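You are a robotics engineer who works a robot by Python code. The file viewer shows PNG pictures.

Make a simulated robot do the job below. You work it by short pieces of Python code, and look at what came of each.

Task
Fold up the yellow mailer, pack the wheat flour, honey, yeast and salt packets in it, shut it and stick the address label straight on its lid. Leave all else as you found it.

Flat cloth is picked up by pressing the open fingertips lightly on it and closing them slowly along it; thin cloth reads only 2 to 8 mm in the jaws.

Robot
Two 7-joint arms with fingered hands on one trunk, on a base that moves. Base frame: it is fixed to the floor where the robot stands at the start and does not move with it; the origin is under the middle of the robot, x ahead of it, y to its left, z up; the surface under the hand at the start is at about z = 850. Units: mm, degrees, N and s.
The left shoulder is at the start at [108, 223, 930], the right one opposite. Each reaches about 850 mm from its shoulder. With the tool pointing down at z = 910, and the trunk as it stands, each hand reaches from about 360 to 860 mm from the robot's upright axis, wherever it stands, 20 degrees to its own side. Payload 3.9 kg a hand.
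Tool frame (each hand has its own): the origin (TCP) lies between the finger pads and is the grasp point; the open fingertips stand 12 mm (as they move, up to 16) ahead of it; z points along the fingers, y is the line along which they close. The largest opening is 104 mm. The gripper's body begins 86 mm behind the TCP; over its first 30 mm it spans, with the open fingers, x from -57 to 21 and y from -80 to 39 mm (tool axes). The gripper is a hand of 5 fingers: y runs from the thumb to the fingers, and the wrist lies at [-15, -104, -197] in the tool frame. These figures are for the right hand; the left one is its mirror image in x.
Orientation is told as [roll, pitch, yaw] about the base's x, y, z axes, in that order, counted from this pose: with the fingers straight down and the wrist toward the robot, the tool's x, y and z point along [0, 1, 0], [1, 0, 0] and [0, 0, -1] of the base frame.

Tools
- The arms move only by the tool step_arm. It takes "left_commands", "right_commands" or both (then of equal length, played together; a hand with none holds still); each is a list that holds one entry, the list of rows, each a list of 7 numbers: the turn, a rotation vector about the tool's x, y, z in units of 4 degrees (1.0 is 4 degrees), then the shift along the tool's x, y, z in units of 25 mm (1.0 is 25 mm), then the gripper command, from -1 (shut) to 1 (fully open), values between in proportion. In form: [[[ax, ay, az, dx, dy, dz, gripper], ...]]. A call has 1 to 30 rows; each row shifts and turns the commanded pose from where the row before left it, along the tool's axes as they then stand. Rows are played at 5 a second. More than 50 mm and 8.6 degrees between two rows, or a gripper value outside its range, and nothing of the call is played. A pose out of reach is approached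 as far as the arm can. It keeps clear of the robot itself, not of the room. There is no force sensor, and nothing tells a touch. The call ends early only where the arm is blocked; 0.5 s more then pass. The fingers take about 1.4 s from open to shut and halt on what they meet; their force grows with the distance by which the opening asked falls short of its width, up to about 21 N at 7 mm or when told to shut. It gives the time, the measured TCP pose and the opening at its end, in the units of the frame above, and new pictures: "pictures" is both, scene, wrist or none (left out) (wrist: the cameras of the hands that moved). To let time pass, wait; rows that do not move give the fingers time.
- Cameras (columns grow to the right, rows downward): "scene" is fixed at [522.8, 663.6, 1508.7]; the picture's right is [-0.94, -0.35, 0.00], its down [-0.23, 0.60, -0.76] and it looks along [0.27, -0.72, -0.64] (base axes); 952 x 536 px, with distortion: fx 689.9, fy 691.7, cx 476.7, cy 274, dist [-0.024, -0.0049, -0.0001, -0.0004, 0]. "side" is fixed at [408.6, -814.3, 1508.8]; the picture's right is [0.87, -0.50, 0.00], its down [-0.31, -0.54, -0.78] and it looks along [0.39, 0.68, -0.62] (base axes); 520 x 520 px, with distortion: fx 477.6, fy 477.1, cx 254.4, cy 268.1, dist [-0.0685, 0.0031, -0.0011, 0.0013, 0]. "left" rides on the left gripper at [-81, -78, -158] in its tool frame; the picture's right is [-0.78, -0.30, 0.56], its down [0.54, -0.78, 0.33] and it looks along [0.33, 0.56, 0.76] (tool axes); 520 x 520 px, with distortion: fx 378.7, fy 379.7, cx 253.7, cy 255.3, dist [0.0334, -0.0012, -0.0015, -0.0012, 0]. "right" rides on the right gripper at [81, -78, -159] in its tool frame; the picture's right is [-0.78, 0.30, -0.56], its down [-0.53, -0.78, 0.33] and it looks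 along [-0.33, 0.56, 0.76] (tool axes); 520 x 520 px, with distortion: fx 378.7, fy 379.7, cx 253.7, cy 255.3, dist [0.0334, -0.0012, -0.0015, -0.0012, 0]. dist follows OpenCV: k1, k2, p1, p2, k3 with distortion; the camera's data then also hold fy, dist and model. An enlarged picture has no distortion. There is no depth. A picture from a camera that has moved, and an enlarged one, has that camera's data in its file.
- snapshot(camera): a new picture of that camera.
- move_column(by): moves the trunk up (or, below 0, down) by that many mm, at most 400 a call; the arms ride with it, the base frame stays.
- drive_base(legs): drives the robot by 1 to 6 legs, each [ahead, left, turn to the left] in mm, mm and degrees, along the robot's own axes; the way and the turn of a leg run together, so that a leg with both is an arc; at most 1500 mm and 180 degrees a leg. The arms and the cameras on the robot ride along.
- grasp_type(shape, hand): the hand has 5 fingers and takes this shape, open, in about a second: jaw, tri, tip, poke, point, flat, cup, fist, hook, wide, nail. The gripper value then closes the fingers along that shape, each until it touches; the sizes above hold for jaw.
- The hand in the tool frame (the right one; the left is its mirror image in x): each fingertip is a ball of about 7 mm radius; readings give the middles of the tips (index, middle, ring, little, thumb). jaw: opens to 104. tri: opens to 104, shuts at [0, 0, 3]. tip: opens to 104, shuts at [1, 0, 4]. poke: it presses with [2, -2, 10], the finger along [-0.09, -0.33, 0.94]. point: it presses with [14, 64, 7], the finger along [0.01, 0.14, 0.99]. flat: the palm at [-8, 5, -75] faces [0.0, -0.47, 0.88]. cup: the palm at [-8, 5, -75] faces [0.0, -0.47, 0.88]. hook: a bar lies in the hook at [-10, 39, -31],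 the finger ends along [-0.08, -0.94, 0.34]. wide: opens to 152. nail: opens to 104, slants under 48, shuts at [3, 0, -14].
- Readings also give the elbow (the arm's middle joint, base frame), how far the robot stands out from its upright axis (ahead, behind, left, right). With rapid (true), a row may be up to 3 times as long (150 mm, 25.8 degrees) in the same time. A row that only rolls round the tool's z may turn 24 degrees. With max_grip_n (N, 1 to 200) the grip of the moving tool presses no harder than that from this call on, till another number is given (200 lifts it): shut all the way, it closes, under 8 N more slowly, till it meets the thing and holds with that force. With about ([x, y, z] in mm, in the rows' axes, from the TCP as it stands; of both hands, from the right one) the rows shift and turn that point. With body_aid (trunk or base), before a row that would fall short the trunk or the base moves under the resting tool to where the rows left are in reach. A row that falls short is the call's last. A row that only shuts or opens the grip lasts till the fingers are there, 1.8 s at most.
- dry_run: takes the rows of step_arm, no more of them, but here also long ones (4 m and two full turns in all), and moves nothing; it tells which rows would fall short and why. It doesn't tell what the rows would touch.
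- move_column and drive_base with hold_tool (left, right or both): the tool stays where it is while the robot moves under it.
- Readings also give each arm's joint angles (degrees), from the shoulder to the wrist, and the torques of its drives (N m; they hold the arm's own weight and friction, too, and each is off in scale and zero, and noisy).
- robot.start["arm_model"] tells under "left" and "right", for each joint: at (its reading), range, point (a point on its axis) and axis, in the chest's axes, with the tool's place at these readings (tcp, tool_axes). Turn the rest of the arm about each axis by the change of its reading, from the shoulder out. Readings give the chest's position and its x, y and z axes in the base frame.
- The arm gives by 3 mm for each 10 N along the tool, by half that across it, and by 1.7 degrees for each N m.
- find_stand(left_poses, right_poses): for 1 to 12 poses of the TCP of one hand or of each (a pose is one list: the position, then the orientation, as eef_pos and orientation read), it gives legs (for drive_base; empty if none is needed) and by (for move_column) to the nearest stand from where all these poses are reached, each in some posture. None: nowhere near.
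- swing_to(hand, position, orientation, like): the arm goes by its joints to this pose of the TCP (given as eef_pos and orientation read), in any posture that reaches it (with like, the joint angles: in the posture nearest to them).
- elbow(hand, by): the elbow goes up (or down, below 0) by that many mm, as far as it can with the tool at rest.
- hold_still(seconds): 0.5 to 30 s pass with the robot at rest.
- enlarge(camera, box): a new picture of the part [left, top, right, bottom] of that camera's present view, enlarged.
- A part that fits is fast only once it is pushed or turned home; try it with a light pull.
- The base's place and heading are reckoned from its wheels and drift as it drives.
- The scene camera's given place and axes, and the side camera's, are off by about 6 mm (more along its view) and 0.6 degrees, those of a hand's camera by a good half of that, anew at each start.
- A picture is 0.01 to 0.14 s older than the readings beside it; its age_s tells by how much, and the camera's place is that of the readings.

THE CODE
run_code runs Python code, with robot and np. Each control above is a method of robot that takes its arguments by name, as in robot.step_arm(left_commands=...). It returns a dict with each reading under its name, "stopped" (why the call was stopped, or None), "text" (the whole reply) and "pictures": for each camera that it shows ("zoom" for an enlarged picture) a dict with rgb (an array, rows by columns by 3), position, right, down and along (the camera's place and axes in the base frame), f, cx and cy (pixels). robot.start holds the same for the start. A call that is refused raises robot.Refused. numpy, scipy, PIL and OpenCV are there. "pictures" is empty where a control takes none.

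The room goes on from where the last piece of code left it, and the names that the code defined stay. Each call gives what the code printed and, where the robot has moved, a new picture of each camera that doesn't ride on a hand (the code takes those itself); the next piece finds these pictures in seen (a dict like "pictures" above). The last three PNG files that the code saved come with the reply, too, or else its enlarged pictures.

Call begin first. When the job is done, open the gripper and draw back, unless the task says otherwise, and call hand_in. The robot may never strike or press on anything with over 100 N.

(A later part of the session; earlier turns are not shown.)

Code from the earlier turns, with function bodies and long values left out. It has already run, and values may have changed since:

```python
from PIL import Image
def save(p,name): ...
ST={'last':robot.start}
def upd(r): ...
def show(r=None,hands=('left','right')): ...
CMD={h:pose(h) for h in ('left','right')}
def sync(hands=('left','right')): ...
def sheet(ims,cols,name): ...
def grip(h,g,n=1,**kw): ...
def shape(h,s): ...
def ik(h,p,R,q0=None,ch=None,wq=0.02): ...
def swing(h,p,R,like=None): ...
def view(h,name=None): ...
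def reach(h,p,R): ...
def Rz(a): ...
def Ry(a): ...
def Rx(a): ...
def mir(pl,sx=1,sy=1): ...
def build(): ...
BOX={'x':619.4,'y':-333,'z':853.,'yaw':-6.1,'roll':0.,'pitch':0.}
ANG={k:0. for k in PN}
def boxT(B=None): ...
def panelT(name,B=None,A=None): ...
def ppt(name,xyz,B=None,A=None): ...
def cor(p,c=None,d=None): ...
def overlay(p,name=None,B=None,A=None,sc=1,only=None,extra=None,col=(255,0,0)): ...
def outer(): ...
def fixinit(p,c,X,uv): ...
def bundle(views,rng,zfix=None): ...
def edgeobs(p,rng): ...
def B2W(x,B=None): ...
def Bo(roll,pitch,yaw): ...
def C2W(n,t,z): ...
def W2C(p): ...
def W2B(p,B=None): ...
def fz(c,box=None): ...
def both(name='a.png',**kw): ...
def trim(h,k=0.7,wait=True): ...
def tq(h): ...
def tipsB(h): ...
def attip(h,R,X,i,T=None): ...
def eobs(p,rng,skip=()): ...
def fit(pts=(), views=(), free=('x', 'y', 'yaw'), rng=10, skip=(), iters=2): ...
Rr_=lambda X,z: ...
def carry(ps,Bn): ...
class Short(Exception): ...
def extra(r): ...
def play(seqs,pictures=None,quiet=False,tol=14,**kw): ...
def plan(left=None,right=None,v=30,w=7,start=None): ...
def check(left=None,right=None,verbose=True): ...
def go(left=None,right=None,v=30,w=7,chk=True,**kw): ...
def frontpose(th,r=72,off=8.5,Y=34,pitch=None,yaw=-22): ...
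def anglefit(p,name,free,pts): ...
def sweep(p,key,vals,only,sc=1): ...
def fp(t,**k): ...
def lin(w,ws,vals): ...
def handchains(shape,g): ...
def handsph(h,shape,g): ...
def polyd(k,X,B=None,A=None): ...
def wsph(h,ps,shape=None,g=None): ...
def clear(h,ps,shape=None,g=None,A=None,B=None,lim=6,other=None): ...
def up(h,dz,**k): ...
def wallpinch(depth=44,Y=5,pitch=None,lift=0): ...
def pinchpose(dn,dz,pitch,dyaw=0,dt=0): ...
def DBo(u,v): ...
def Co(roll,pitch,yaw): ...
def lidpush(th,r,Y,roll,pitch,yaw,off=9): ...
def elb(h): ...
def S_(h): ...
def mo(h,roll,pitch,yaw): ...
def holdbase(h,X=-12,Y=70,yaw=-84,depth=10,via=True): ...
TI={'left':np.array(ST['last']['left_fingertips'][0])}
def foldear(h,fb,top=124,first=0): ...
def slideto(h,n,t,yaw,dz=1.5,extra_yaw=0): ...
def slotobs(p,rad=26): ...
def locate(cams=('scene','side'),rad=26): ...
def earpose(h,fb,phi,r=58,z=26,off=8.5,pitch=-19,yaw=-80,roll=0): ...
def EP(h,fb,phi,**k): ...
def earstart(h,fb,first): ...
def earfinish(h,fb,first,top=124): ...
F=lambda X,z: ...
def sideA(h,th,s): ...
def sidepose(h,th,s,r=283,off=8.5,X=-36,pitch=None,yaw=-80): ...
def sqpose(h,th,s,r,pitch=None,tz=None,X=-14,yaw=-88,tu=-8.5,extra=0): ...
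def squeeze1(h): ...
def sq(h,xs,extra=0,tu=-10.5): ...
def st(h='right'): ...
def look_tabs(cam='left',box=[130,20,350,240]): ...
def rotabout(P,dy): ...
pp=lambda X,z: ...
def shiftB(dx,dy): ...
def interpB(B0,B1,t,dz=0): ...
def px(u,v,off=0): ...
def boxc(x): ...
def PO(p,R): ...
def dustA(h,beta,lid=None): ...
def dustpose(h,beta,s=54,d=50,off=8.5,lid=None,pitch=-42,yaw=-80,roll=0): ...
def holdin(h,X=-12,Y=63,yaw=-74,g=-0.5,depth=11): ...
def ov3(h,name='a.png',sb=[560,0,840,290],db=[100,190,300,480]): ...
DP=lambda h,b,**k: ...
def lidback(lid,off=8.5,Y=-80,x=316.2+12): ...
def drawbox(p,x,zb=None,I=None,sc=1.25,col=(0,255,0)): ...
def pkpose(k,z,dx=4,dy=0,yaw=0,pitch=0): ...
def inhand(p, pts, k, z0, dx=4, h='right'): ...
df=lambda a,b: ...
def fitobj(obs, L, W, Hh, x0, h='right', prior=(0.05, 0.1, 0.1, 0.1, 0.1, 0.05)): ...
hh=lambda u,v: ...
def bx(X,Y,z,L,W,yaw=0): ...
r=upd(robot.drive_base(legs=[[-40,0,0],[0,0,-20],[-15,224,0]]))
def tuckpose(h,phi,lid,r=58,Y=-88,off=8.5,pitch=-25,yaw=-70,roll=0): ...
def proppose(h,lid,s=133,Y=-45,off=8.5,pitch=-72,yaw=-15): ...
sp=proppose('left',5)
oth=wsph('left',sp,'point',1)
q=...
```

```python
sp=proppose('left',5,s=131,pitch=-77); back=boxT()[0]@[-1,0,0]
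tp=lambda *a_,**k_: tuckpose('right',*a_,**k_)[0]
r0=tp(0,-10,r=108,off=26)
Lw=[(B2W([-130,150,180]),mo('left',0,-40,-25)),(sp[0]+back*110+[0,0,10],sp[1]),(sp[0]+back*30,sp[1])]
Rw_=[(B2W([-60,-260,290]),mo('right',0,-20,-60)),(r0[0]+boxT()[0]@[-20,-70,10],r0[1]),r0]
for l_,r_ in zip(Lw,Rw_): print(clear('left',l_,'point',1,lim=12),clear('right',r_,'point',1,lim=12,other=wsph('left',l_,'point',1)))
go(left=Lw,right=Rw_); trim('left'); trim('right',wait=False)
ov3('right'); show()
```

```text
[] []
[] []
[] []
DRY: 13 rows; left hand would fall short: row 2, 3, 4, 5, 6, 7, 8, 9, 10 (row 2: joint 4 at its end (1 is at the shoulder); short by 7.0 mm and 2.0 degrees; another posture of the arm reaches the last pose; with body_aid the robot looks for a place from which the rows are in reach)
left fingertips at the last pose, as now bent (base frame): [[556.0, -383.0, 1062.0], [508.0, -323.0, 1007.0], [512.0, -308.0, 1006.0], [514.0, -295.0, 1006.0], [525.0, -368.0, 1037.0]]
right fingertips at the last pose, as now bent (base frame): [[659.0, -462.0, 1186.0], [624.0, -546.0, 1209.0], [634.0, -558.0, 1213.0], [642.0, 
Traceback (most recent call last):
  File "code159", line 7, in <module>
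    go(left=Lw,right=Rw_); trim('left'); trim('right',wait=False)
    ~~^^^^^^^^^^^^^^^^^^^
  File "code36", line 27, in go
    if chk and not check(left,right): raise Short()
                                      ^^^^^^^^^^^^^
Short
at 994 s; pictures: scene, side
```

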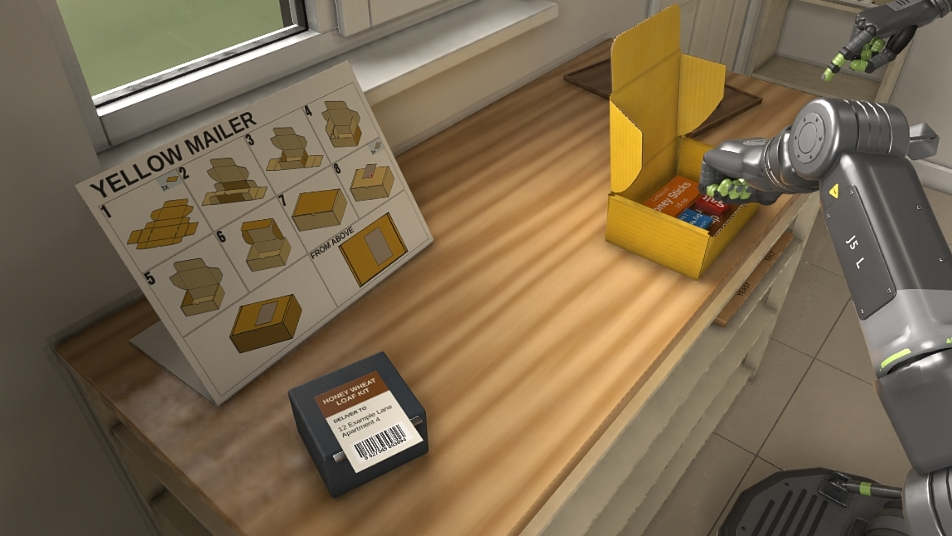

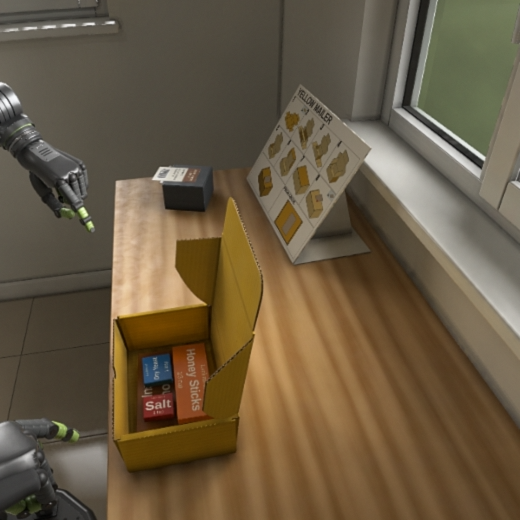

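```python
Lw=[attip('left',mo('left',0,-15,-35),B2W([-25,50,200]),0,TI['left']),attip('left',mo('left',0,-45,-25),B2W([25,-25,210]),0,TI['left']),(sp[0]+back*22,sp[1])]
q=None
for l_,r_ in zip(Lw,Rw_):
    q,e,er=ik('left',*l_,q0=q); print(q.round(0),clear('left',l_,'point',1,lim=12),clear('right',r_,'point',1,lim=12,other=wsph('left',l_,'point',1)))
print(check(left=Lw,right=Rw_))
```

```text
[101.  56. -78. 132.  67. -63.  48.] [] []
[ 76.  39. -77. 133.   2. -69.  76.] [] []
[ 64.  26. -89. 113. -56. -74.  98.] [] []
True
at 994 s; pictures: scene, side
```

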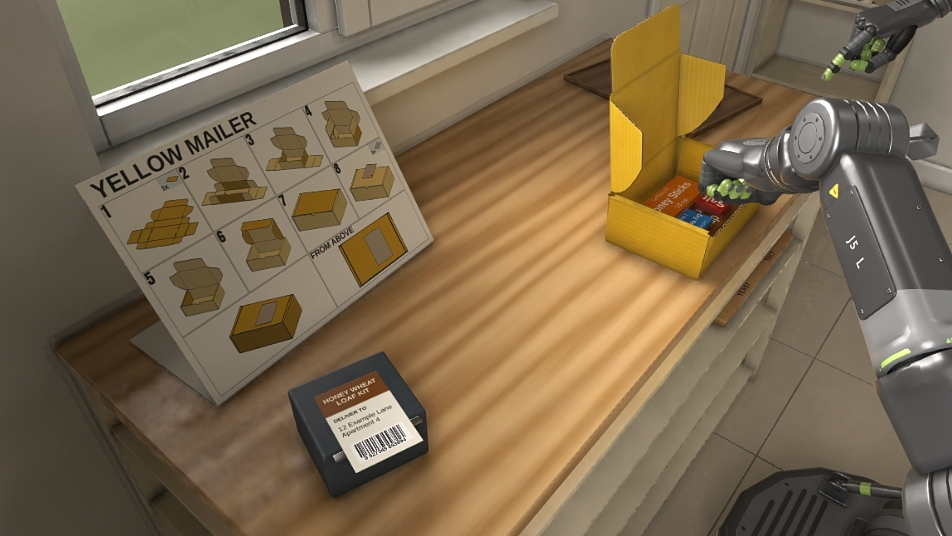

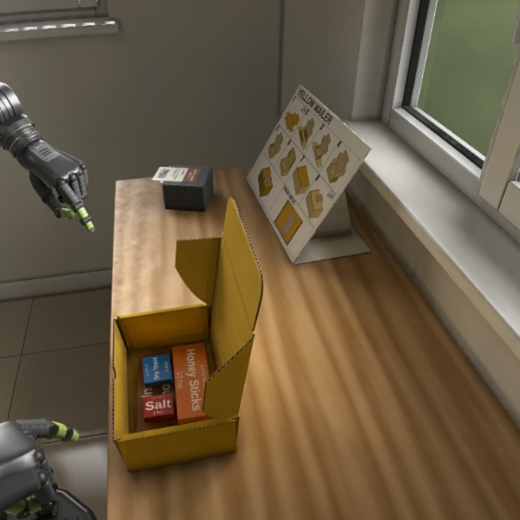

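```python
go(left=Lw,right=Rw_,v=22,w=5); trim('left'); trim('right',wait=False)
ov3('right'); show(); print(tipsB('left')[0],tipsB('right')[0])
```

```text
left atB [ 31.1 -29.1 147.8] err [ 0.1 -1.4 -0.5] 0.4 deg w 0.1
right atB [ 150.7 -148.2  306.7] err [ 1.1 -1.   0.4] 0.1 deg w 0.0
t 1000.9 stopped: None base [65.8, -178.7, -17.7] chest [63.3, -180.7, 1118.9]
  left [559.2, -365.3, 1000.8] [1.0, -76.8, -33.8] w 0.1 point q [68.3, 25.5, -94.4, 114.1, -54.2, -78.5, 99.7] elb [462.0, 55.0, 977.0]
  right [637.0, -515.0, 1159.7] [0.1, -25.0, 52.3] w 0.0 point q [106.0, 29.9, -71.2, 45.4, 128.2, -74.3, -51.4] elb [261.3, -632.2, 1176.4]
[ 41.2 -46.2 209.3] [157.2 -89.6 332.9]
at 1001 s; pictures: scene, side, a.png
```

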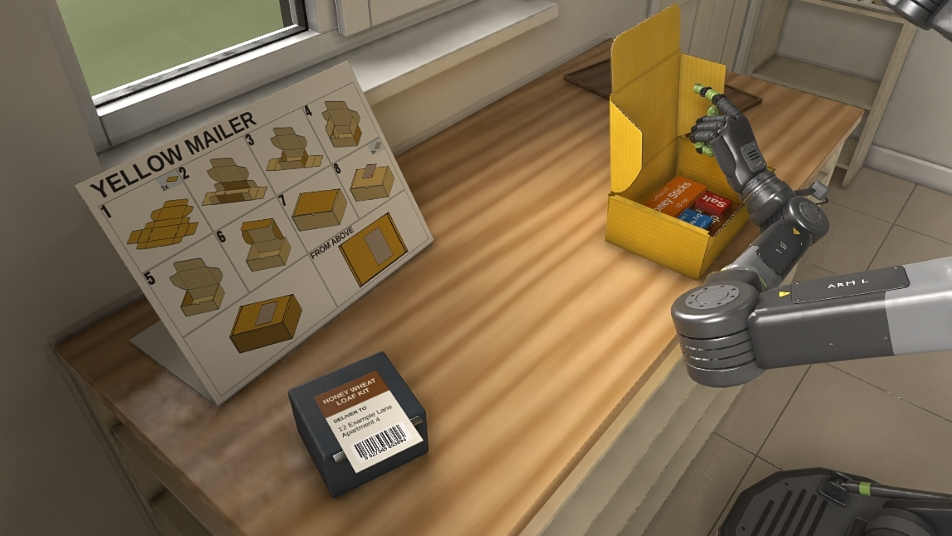

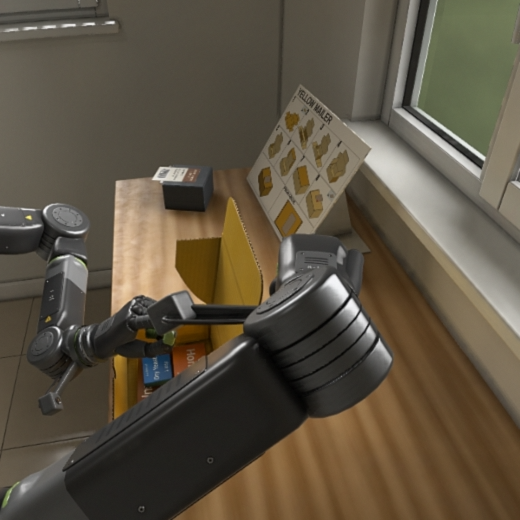

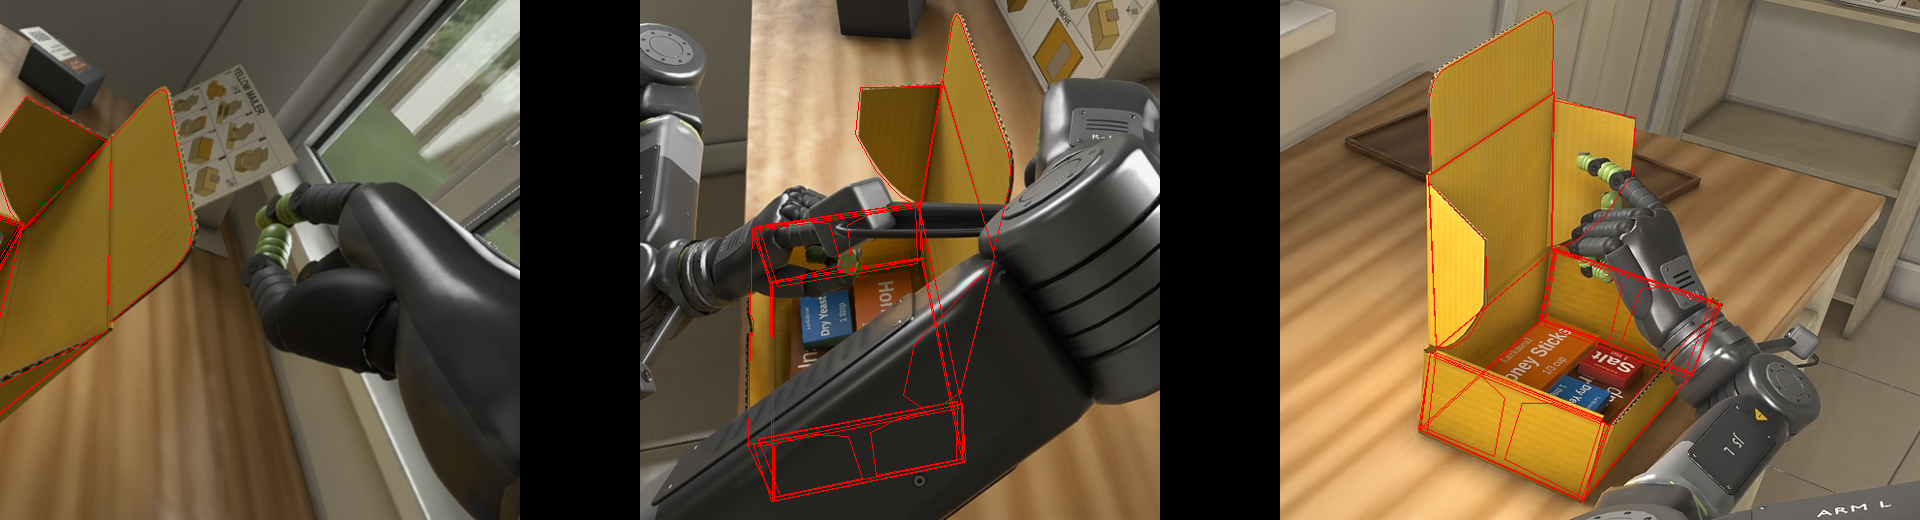

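```python
print(clear('left',sp,'point',1,A={**ANG,'lid':5},lim=14))
go(left=sp,right=tp(0,-10,off=24),v=10)
go(right=[tp(3,-3),tp(10,5),tp(25,5),tp(38,5),tp(50,5)],v=7,w=4); ANG.update(lid=5,tuck=50)
ov3('right')
```

```text
['flange-front(out) 3', 'wrist-front(out) 13', 'index3-lid(in) 0']
left atB [ 53.  -26.4 148.9] err [-0.   1.3  0.6] 0.3 deg w 0.1
right atB [ 137.  -148.6  256.8] err [-1.  -1.4 -0.8] 0.1 deg w 0.0
right atB [  22.2 -148.8  251.9] err [ 0.9 -1.6  3.2] 0.8 deg w 0.0
at 1007 s; pictures: scene, side, a.png
```

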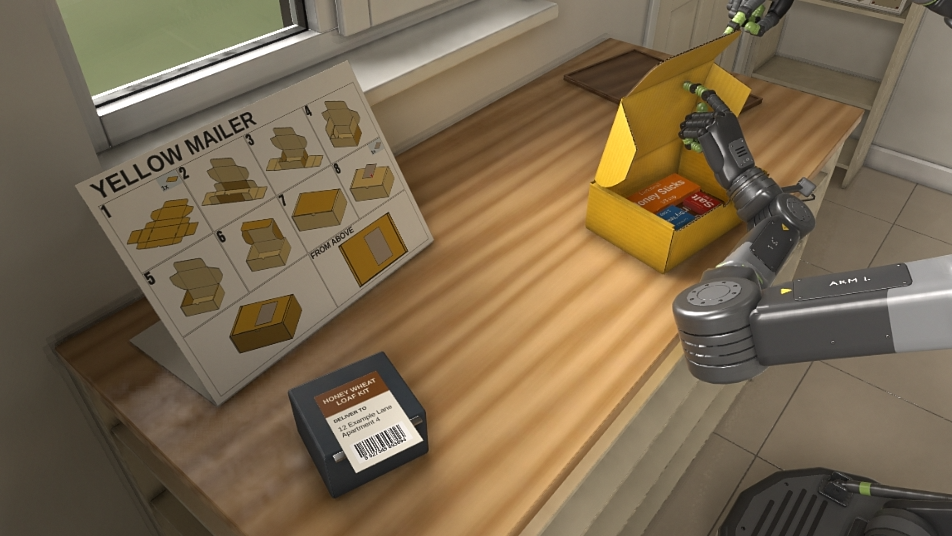

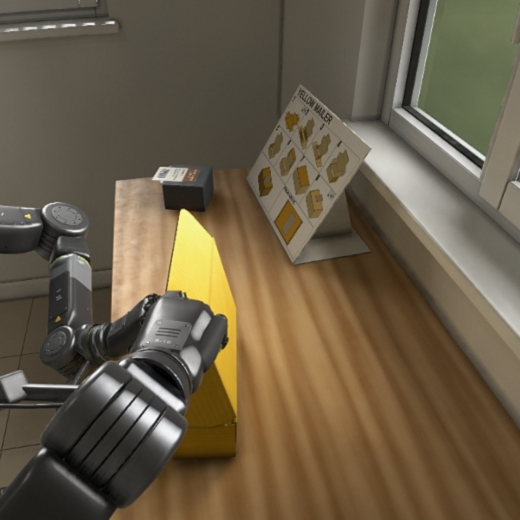

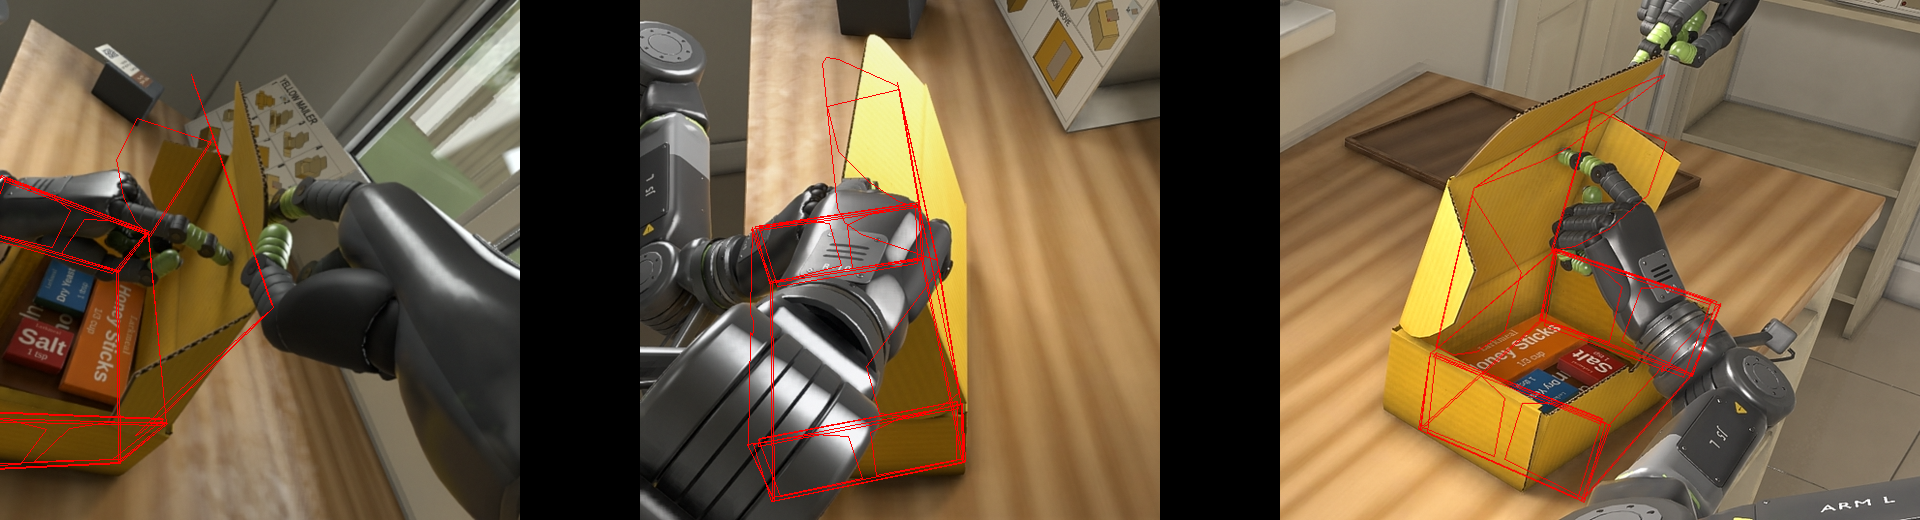

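```python
go(right=[tp(30,5,off=14),tp(10,3,off=30,r=70),tp(0,0,off=40,r=100)],v=10)
a=fz('scene',[540,0,820,290]); b=fz('side',[100,190,300,480]); c=fz('right'); d=fz('left')
sheet([Image.fromarray(x['rgb']) for x in (a,b,c,d)],2,'a.png')
```

```text
right atB [ 117.2 -148.6  306. ] err [-1.2 -1.4 -1.3] 0.2 deg w 96.2
at 1010 s; pictures: scene, side, a.png
```

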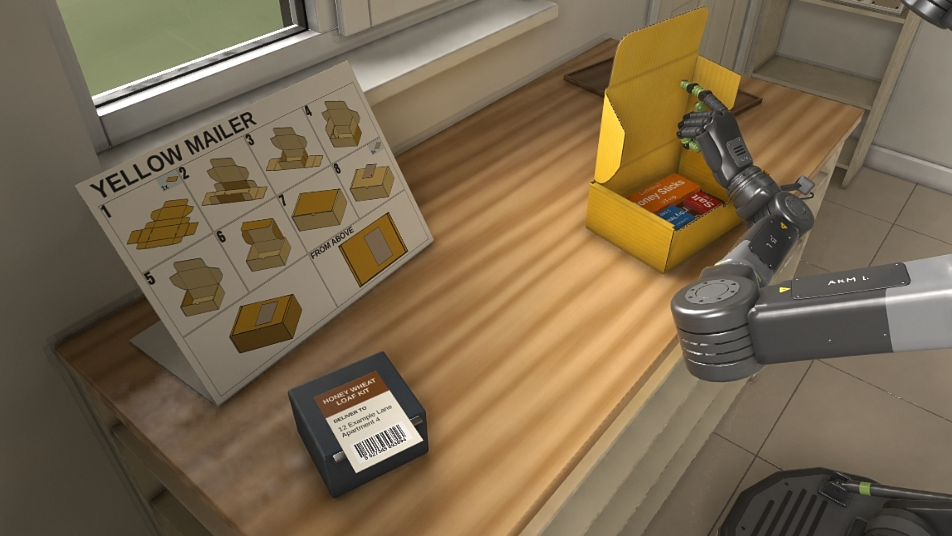

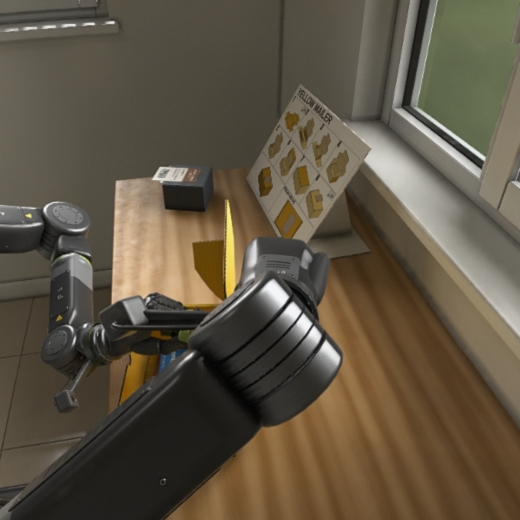

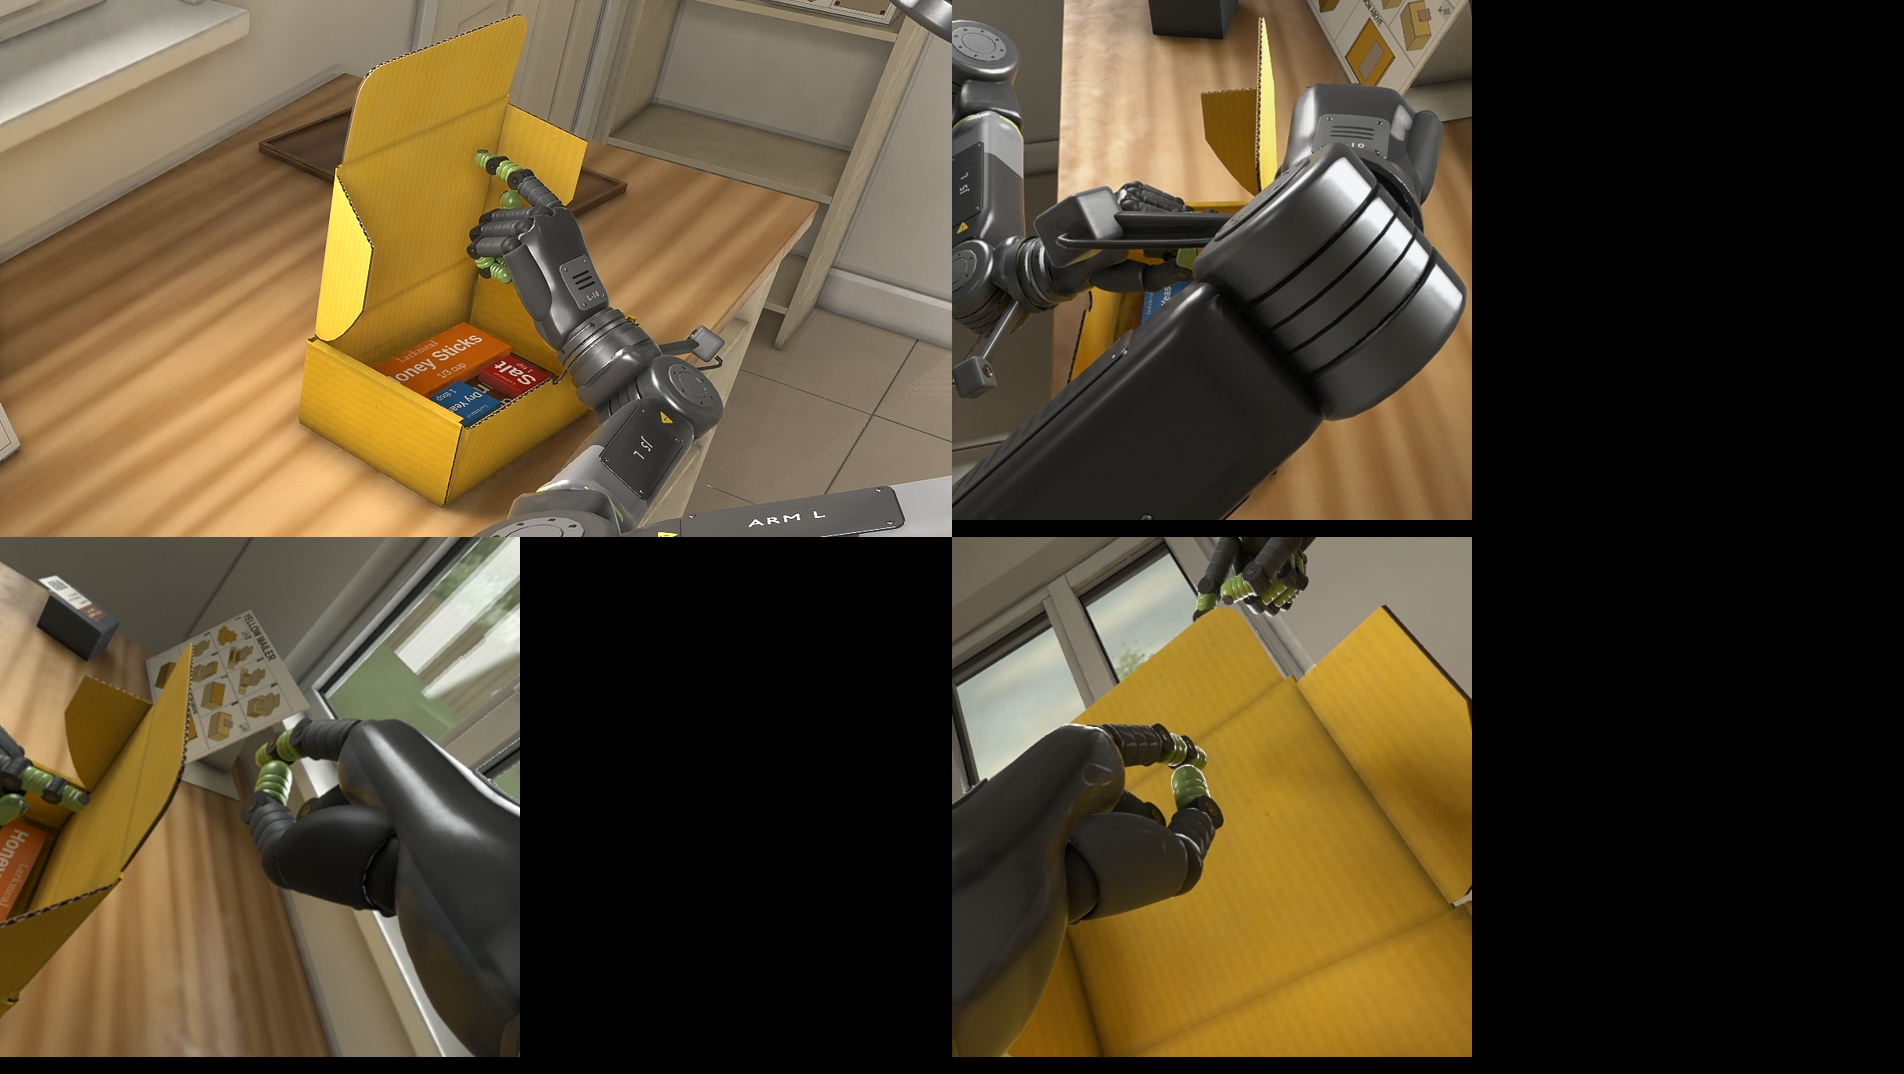

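```python
ANG.update(lid=0,tuck=12); BOX.update(rotabout(B2W([0,-121,0]),-10))
fit(pts=[(a,'base',(81,123.3,-3),(299,422)),(a,'base',(-81,123.3,-3),(445,507)),(a,'sideL',(80.5,204.3,-3),(307,341)),(a,'sideL',(-80.5,204.3,-3),(461,432)),
 (a,'dustL',(283,186.4,-1.5),(372,247)),(a,'dustR',(283,-186.4),(588,142)),(a,'dustR',(309.2,-111.4),(509,105)),(a,'lid',(316.2,111.4,-1.5),(338,167)),(a,'tuck',(392.2,88.5,-1.5),(372,70)),(a,'tuck',(392.2,-88.5),(517,15)),
 (d,'dustR',(283,-186.4),(430,69)),(d,'dustR',(309.2,-111.4),(346,144)),(d,'lid',(163,-111.4),(501,368)),(b,'dustL',(283,186.4),(1201-952,94)),(c,'dustL',(283,186.4),(84,676-537))],free=('x','y','yaw','lid','tuck','dustL','dustR'))
print(W2C(B2W([0,0,0])),tipsB('left')[0])
sheet([overlay(x) for x in (a,b,c,d)],2,'a.png')
```

```text
{'x': 558.9, 'y': -330.1, 'yaw': -28.7, 'lid': -0.1, 'tuck': 3.2, 'dustL': 64.8, 'dustR': 55.6} n [] med res 0.69 [-0.2 -1.4 -1.7  2.2  2.4  0.1  0.7 -5.7  0.5  0.9  3.1  0.2 -0.6 -0.1 -0.1 -0.5  1.4 -5.4 -0.3 -0.3  0.3  0.7 -1.9  7.5  1.7  5.3 -0.3 -0.4  0.8  0.4]
[ 632.5 -145.7  853.3] [ 50.5 -39.8 209.1]
at 1010 s; pictures: a.png
```

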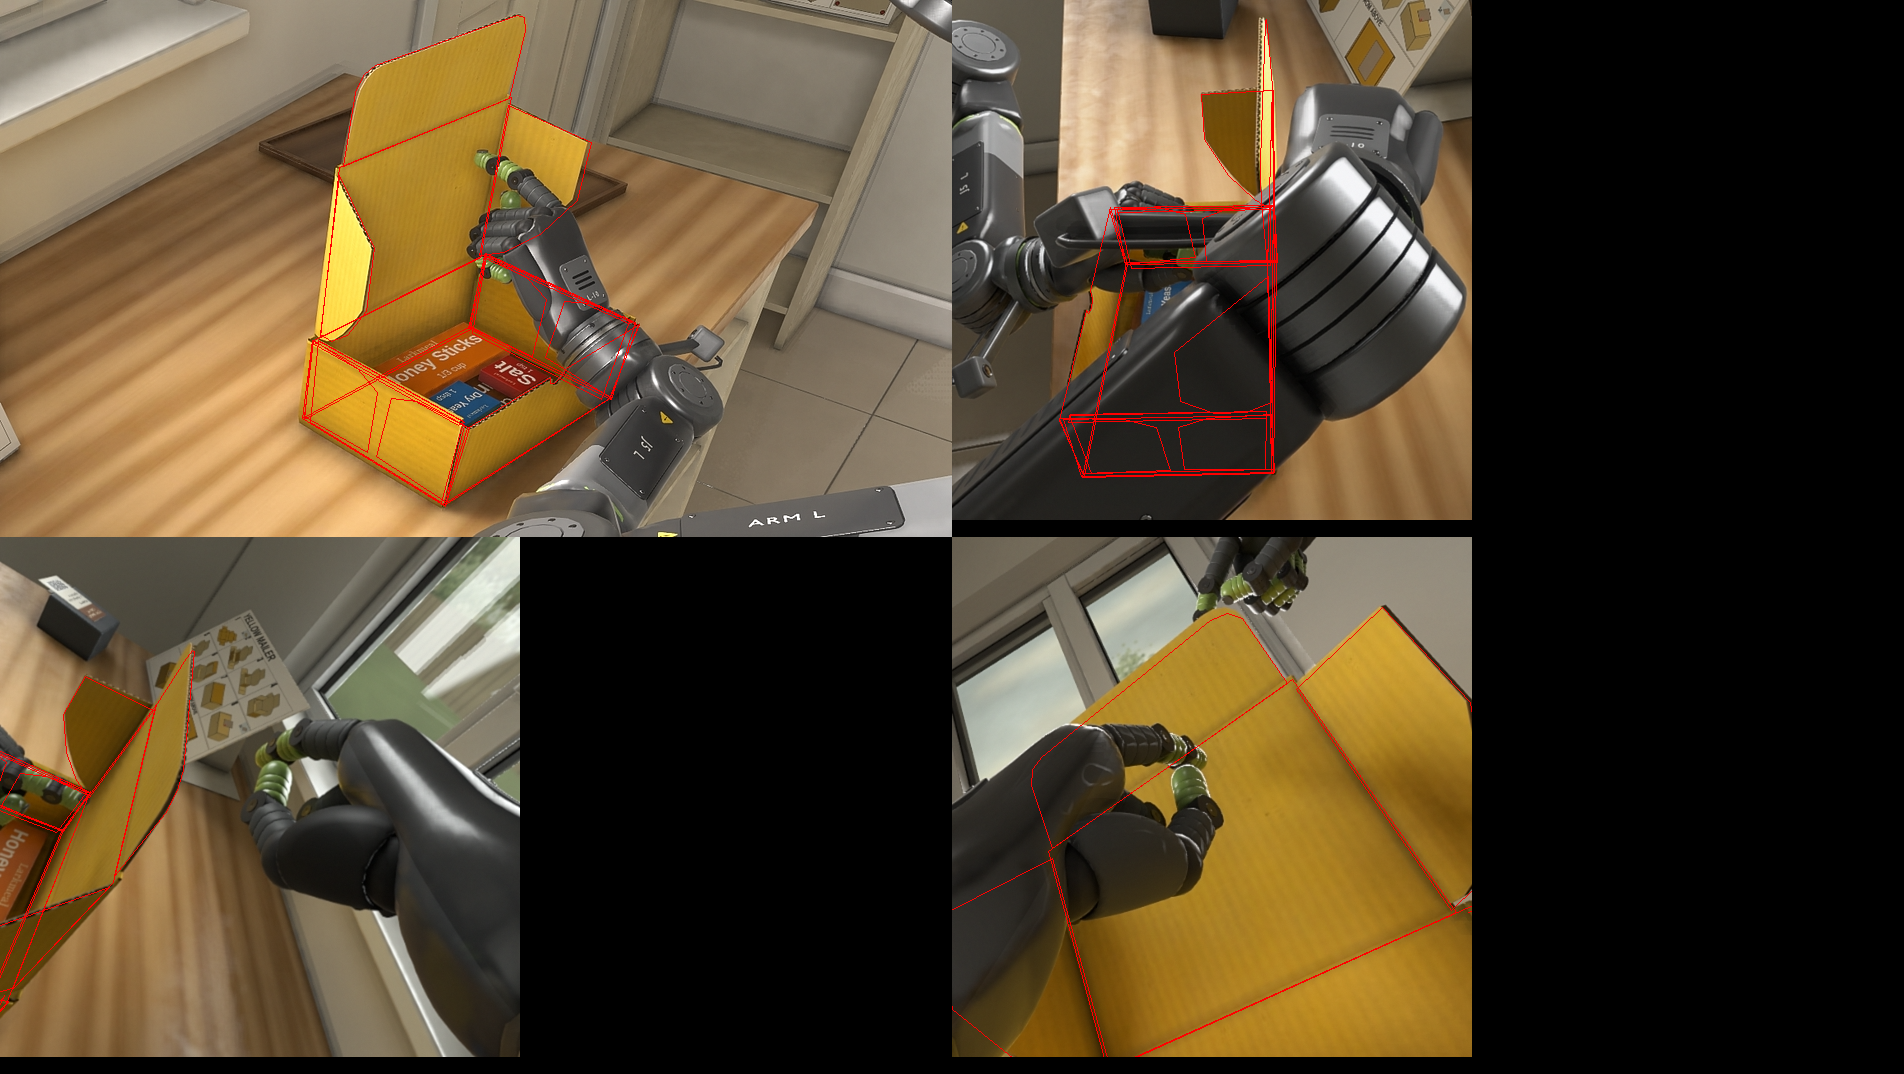

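```python
Lb=[(CMD['left'][0]+back*22,None),Lw[1],Lw[0],(C2W(470,100,1060),Co(0,-10,-40))]
Rb_=[(CMD['right'][0]+[0,0,15]+boxT()[0]@[0,-60,0],None),(C2W(560,-420,1150),Co(0,-20,60)),(C2W(470,-400,1080),Co(0,-10,40))]
for l_ in Lb[1:]: print(clear('left',l_,'point',1,lim=12))
go(right=Rb_,v=30); go(left=Lb,v=22,w=5)
b0=W2C(np.r_[ST['last']['robot x, y, heading'][:2],0]); print(b0)
r=upd(robot.drive_base(legs=[[142-b0[0],-49-b0[1],0],[0,0,-11]])); sync(); show(); print(W2B(np.r_[r['robot x, y, heading'][:2],0]))
ov3('right'); overlay(fz('left'),'c.png')
```

```text
[]
[]
[]
right atB [-111.  -281.8  227. ] err [-0.7 -0.9  0.3] 0.1 deg w 96.2
left atB [-207.4  207.9  206.7] err [-0.5 -1.7  0. ] 0.3 deg w 0.0
[ 116.8 -150.4    0. ]
t 1020.9 stopped: None base [122.0, -95.3, -28.6] chest [114.1, -90.4, 1122.9]
  left [549.6, -41.2, 1059.6] [0.0, -10.2, -68.5] w 0.0 point q [107.4, 89.4, -74.5, 134.3, 103.3, -62.8, 9.3] elb [431.2, 361.8, 1129.7]
  right [309.5, -478.0, 1080.9] [0.0, -10.3, 11.4] w 96.2 point q [107.3, 87.1, -69.7, 133.0, 105.3, -66.2, 10.9] elb [-83.5, -605.8, 1132.3]
[-495.9   -4.2 -853.3]
at 1021 s; pictures: scene, side, a.png, c.png
```

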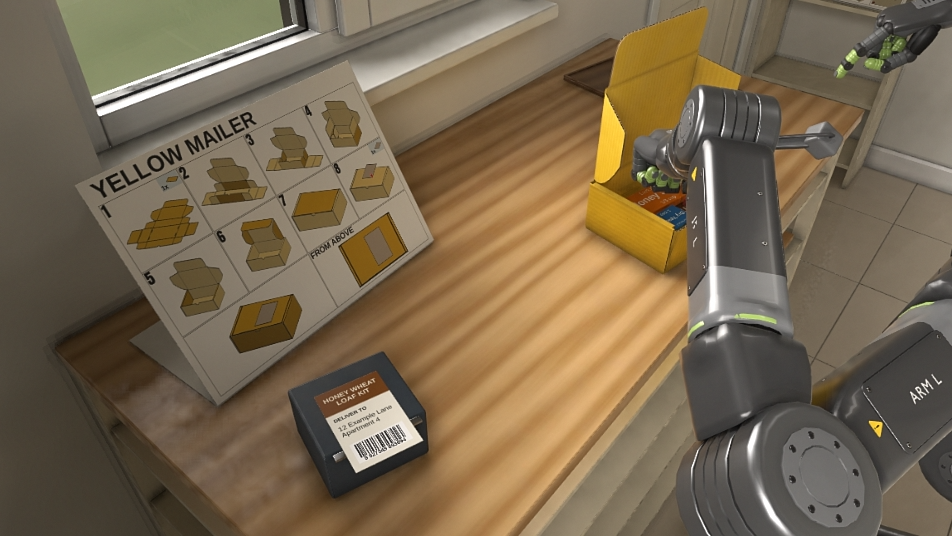

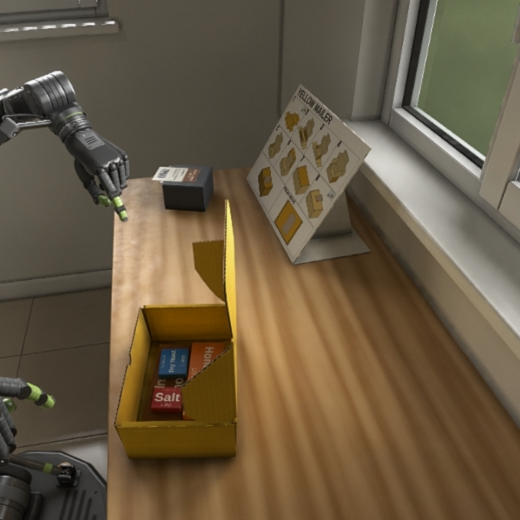

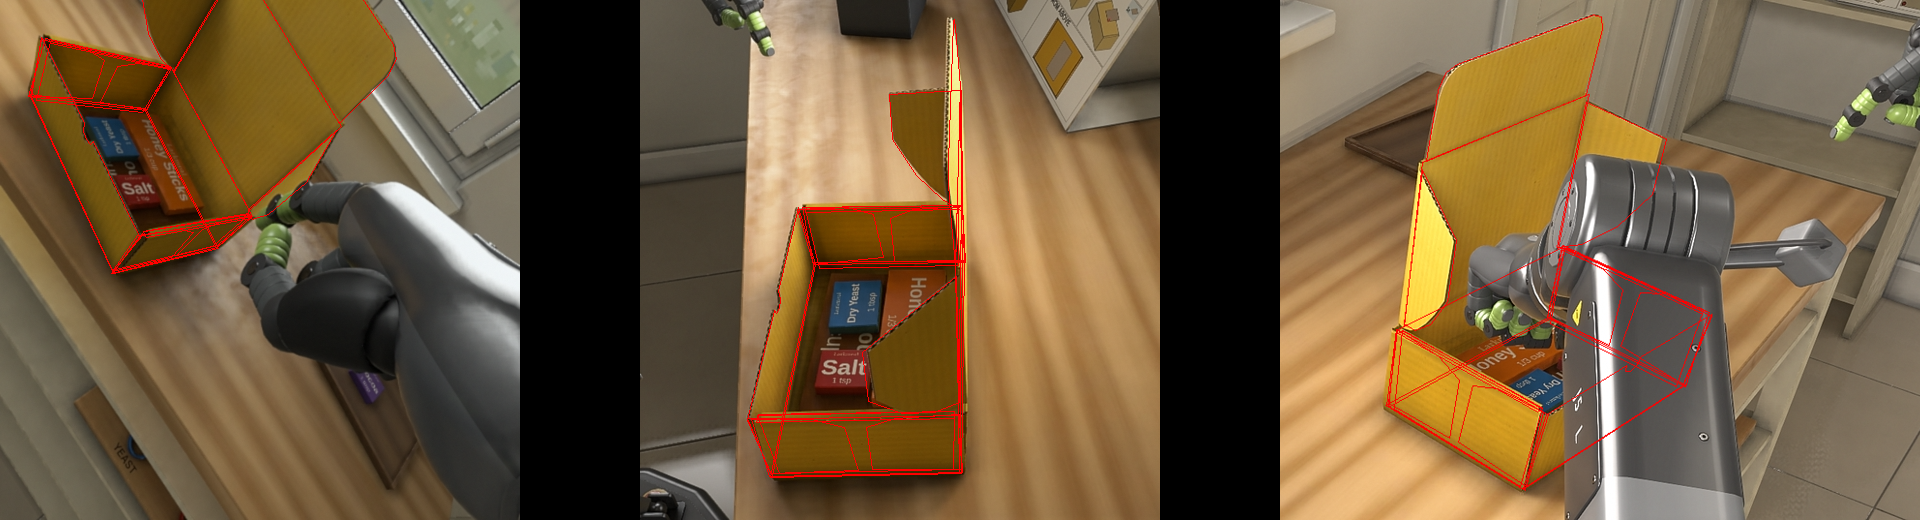

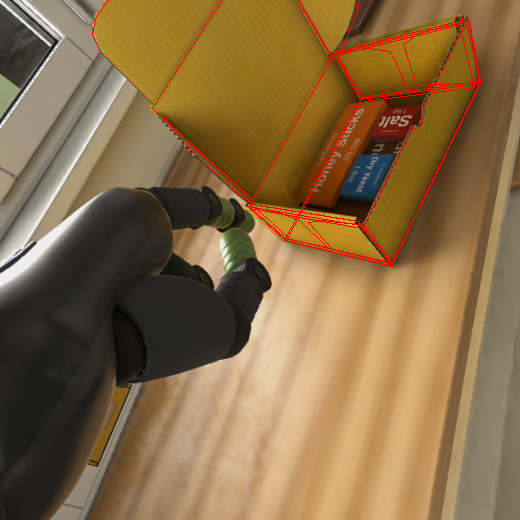

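```python
def tpinch(phi,lid,r=48,lead=6,Y=4,lift=0):
    A={**ANG,'lid':lid,'tuck':phi}; psi=A['back']+lid+phi-90
    R=Bo(0,-(psi+lead),0); return (ppt('tuck',(316.19+r+lift,Y,-1.5),None,A)-R[:,2]*3.3,R),A
TK=[(3,0,0),(15,4,6),(25,4,8),(36,2,8),(50,0,6),(65,-3,4),(80,-5,2),(95,-5,0)]
q=None
ps,A=tpinch(3,0,lead=0,lift=60); q,e,er=ik('right',*ps); print(q.round(0),e)
for phi,lid,ld in TK:
    ps,A=tpinch(phi,lid,lead=ld); q,e,er=ik('right',*ps,q0=q); print(phi,q.round(0),round(e,1),W2B(ps[0]).round(0),[c for c in clear('right',ps,'jaw',-0.95,A=A,lim=8) if 'tuck' not in c])
print(clear('right',tpinch(3,0,lead=0)[0],'jaw',-0.4))
shape('right','jaw'); grip('right',-0.35)
go(right=[(B2W([-70,-150,330]),Bo(0,-10,20)),(B2W([20,-30,360]),Bo(0,-3,5)),tpinch(3,0,lead=0,lift=55)[0]],left=[(B2W([-170,260,200]),mo('left',0,-10,-50))]); trim('right')
ov3('right')
```

```text
[127.   7. -91.  63.  85. -86.  56.] 0.014386785802399408
3 [123.  11. -94.  72.  82. -81.  62.] 0.0 [ 82.   4. 286.] []
15 [124.  18. -96.  99.  57. -80.  86.] 0.0 [ 57.   4. 284.] []
25 [ 123.   18. -100.  109.   42.  -84.   97.] 0.0 [ 48.   4. 280.] []
36 [ 122.   18. -104.  114.   30.  -88.  104.] 0.0 [ 47.   4. 276.] []
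50 [ 119.   16. -108.  117.   16.  -95.  110.] 0.0 [ 45.   4. 268.] []
65 [ 112.   15. -110.  117.   -0. -101.  109.] 0.0 [ 47.   4. 259.] []
80 [  96.   17. -105.  114.  -26. -102.  100.] 0.0 [ 48.   4. 248.] []
95 [ 81.  18. -99. 108. -53. -97.  96.] 0.0 [ 46.   4. 235.] []
[]
left atB [-170.9  261.9  200.4] err [-0.9  1.9  0.4] 0.4 deg w 0.0
right atB [ 79.7   3.9 340.1] err [-0.3 -0.1 -1.2] 0.2 deg w 34.3
at 1029 s; pictures: scene, side, a.png
```

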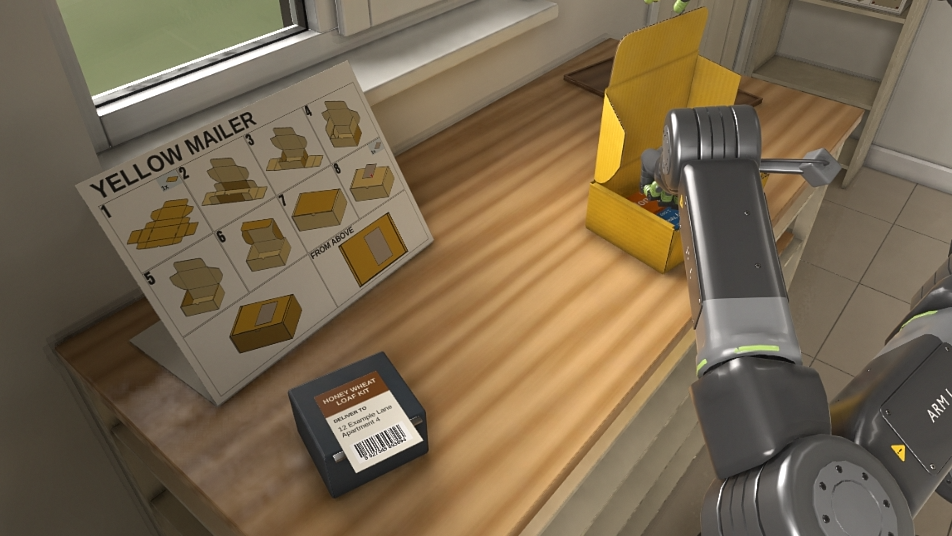

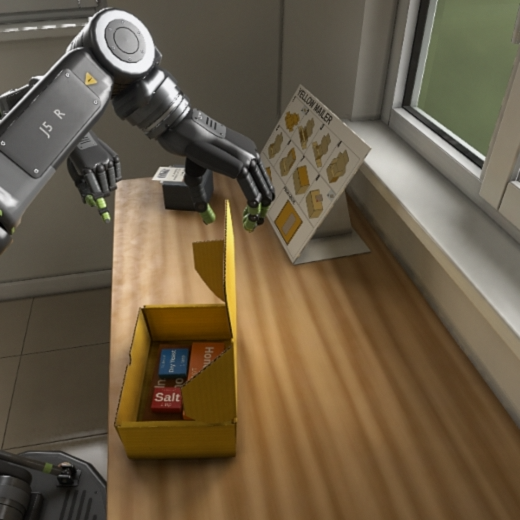

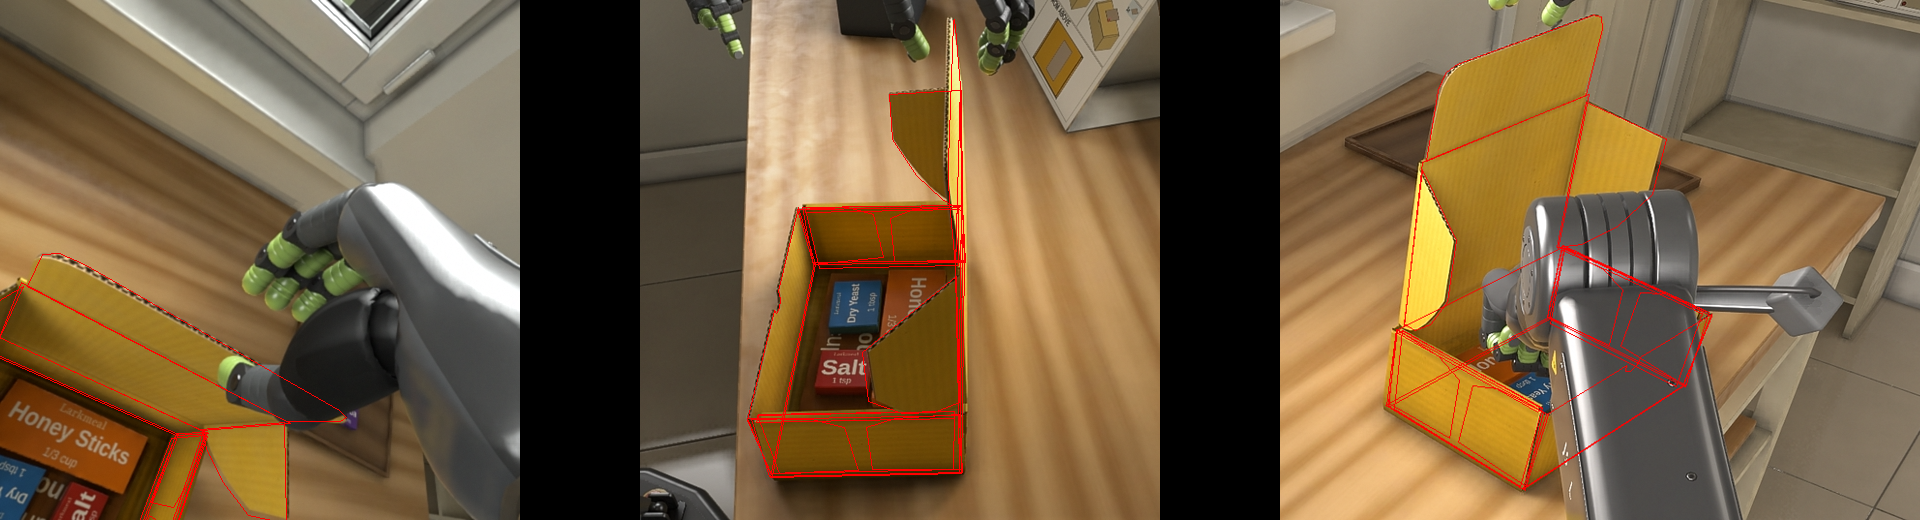

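```python
shape('right','tri'); grip('right',-0.35)
go(right=tpinch(3,0,lead=0)[0],v=10); r=grip('right',-1,n=2); print(r['right_width'],r['right_fingertips']); t0=tq('right')
i0=overlay(fz('side',[100,190,300,480]))
ims=[i0]
for phi,lid,ld in TK[1:4]:
    ps,A=tpinch(phi,lid,lead=ld); go(right=ps,v=5,w=3); ANG.update(A); print(tq('right')-t0,ST['last']['right_fingertips'][0],ST['last']['right_fingertips'][4]); ims.append(overlay(fz('side',[100,190,300,480])))
sheet(ims[1:],3,'b.png'); ov3('right')
```

```text
right atB [ 83.9   4.4 285.7] err [ 2.   0.4 -0.7] 0.4 deg w 32.5
1.0 [[8.2, 3.7, 4.4], [-14.2, 4.0, 2.8], [-25.1, -5.8, -65.3], [-36.9, -5.4, -69.8], [-0.7, -7.6, 2.0]]
right atB [ 56.8   3.3 284.8] err [ 0.  -0.7  1.2] 0.4 deg w 0.7
[-1.5 -0.8  0.7 -1.  -0.4 -0.4 -0. ] [2.6, 4.7, 4.1] [-2.8, -6.3, 2.1]
right atB [ 49.4   4.5 281.3] err [0.9 0.5 1.3] 0.5 deg w 0.8
[-4.1 -0.5 -0.4 -0.5  0.  -0.3 -0.1] [8.5, 5.5, 3.8] [-2.6, -7.4, 0.4]
right atB [ 45.9   3.8 278.8] err [-1.2 -0.2  3. ] 0.3 deg w 0.5
[-6.3 -1.5 -2.2 -0.5  0.3 -0.5 -0.1] [8.5, 5.5, 3.8] [-2.6, -7.4, 0.4]
at 1042 s; pictures: scene, side, b.png, a.png
```

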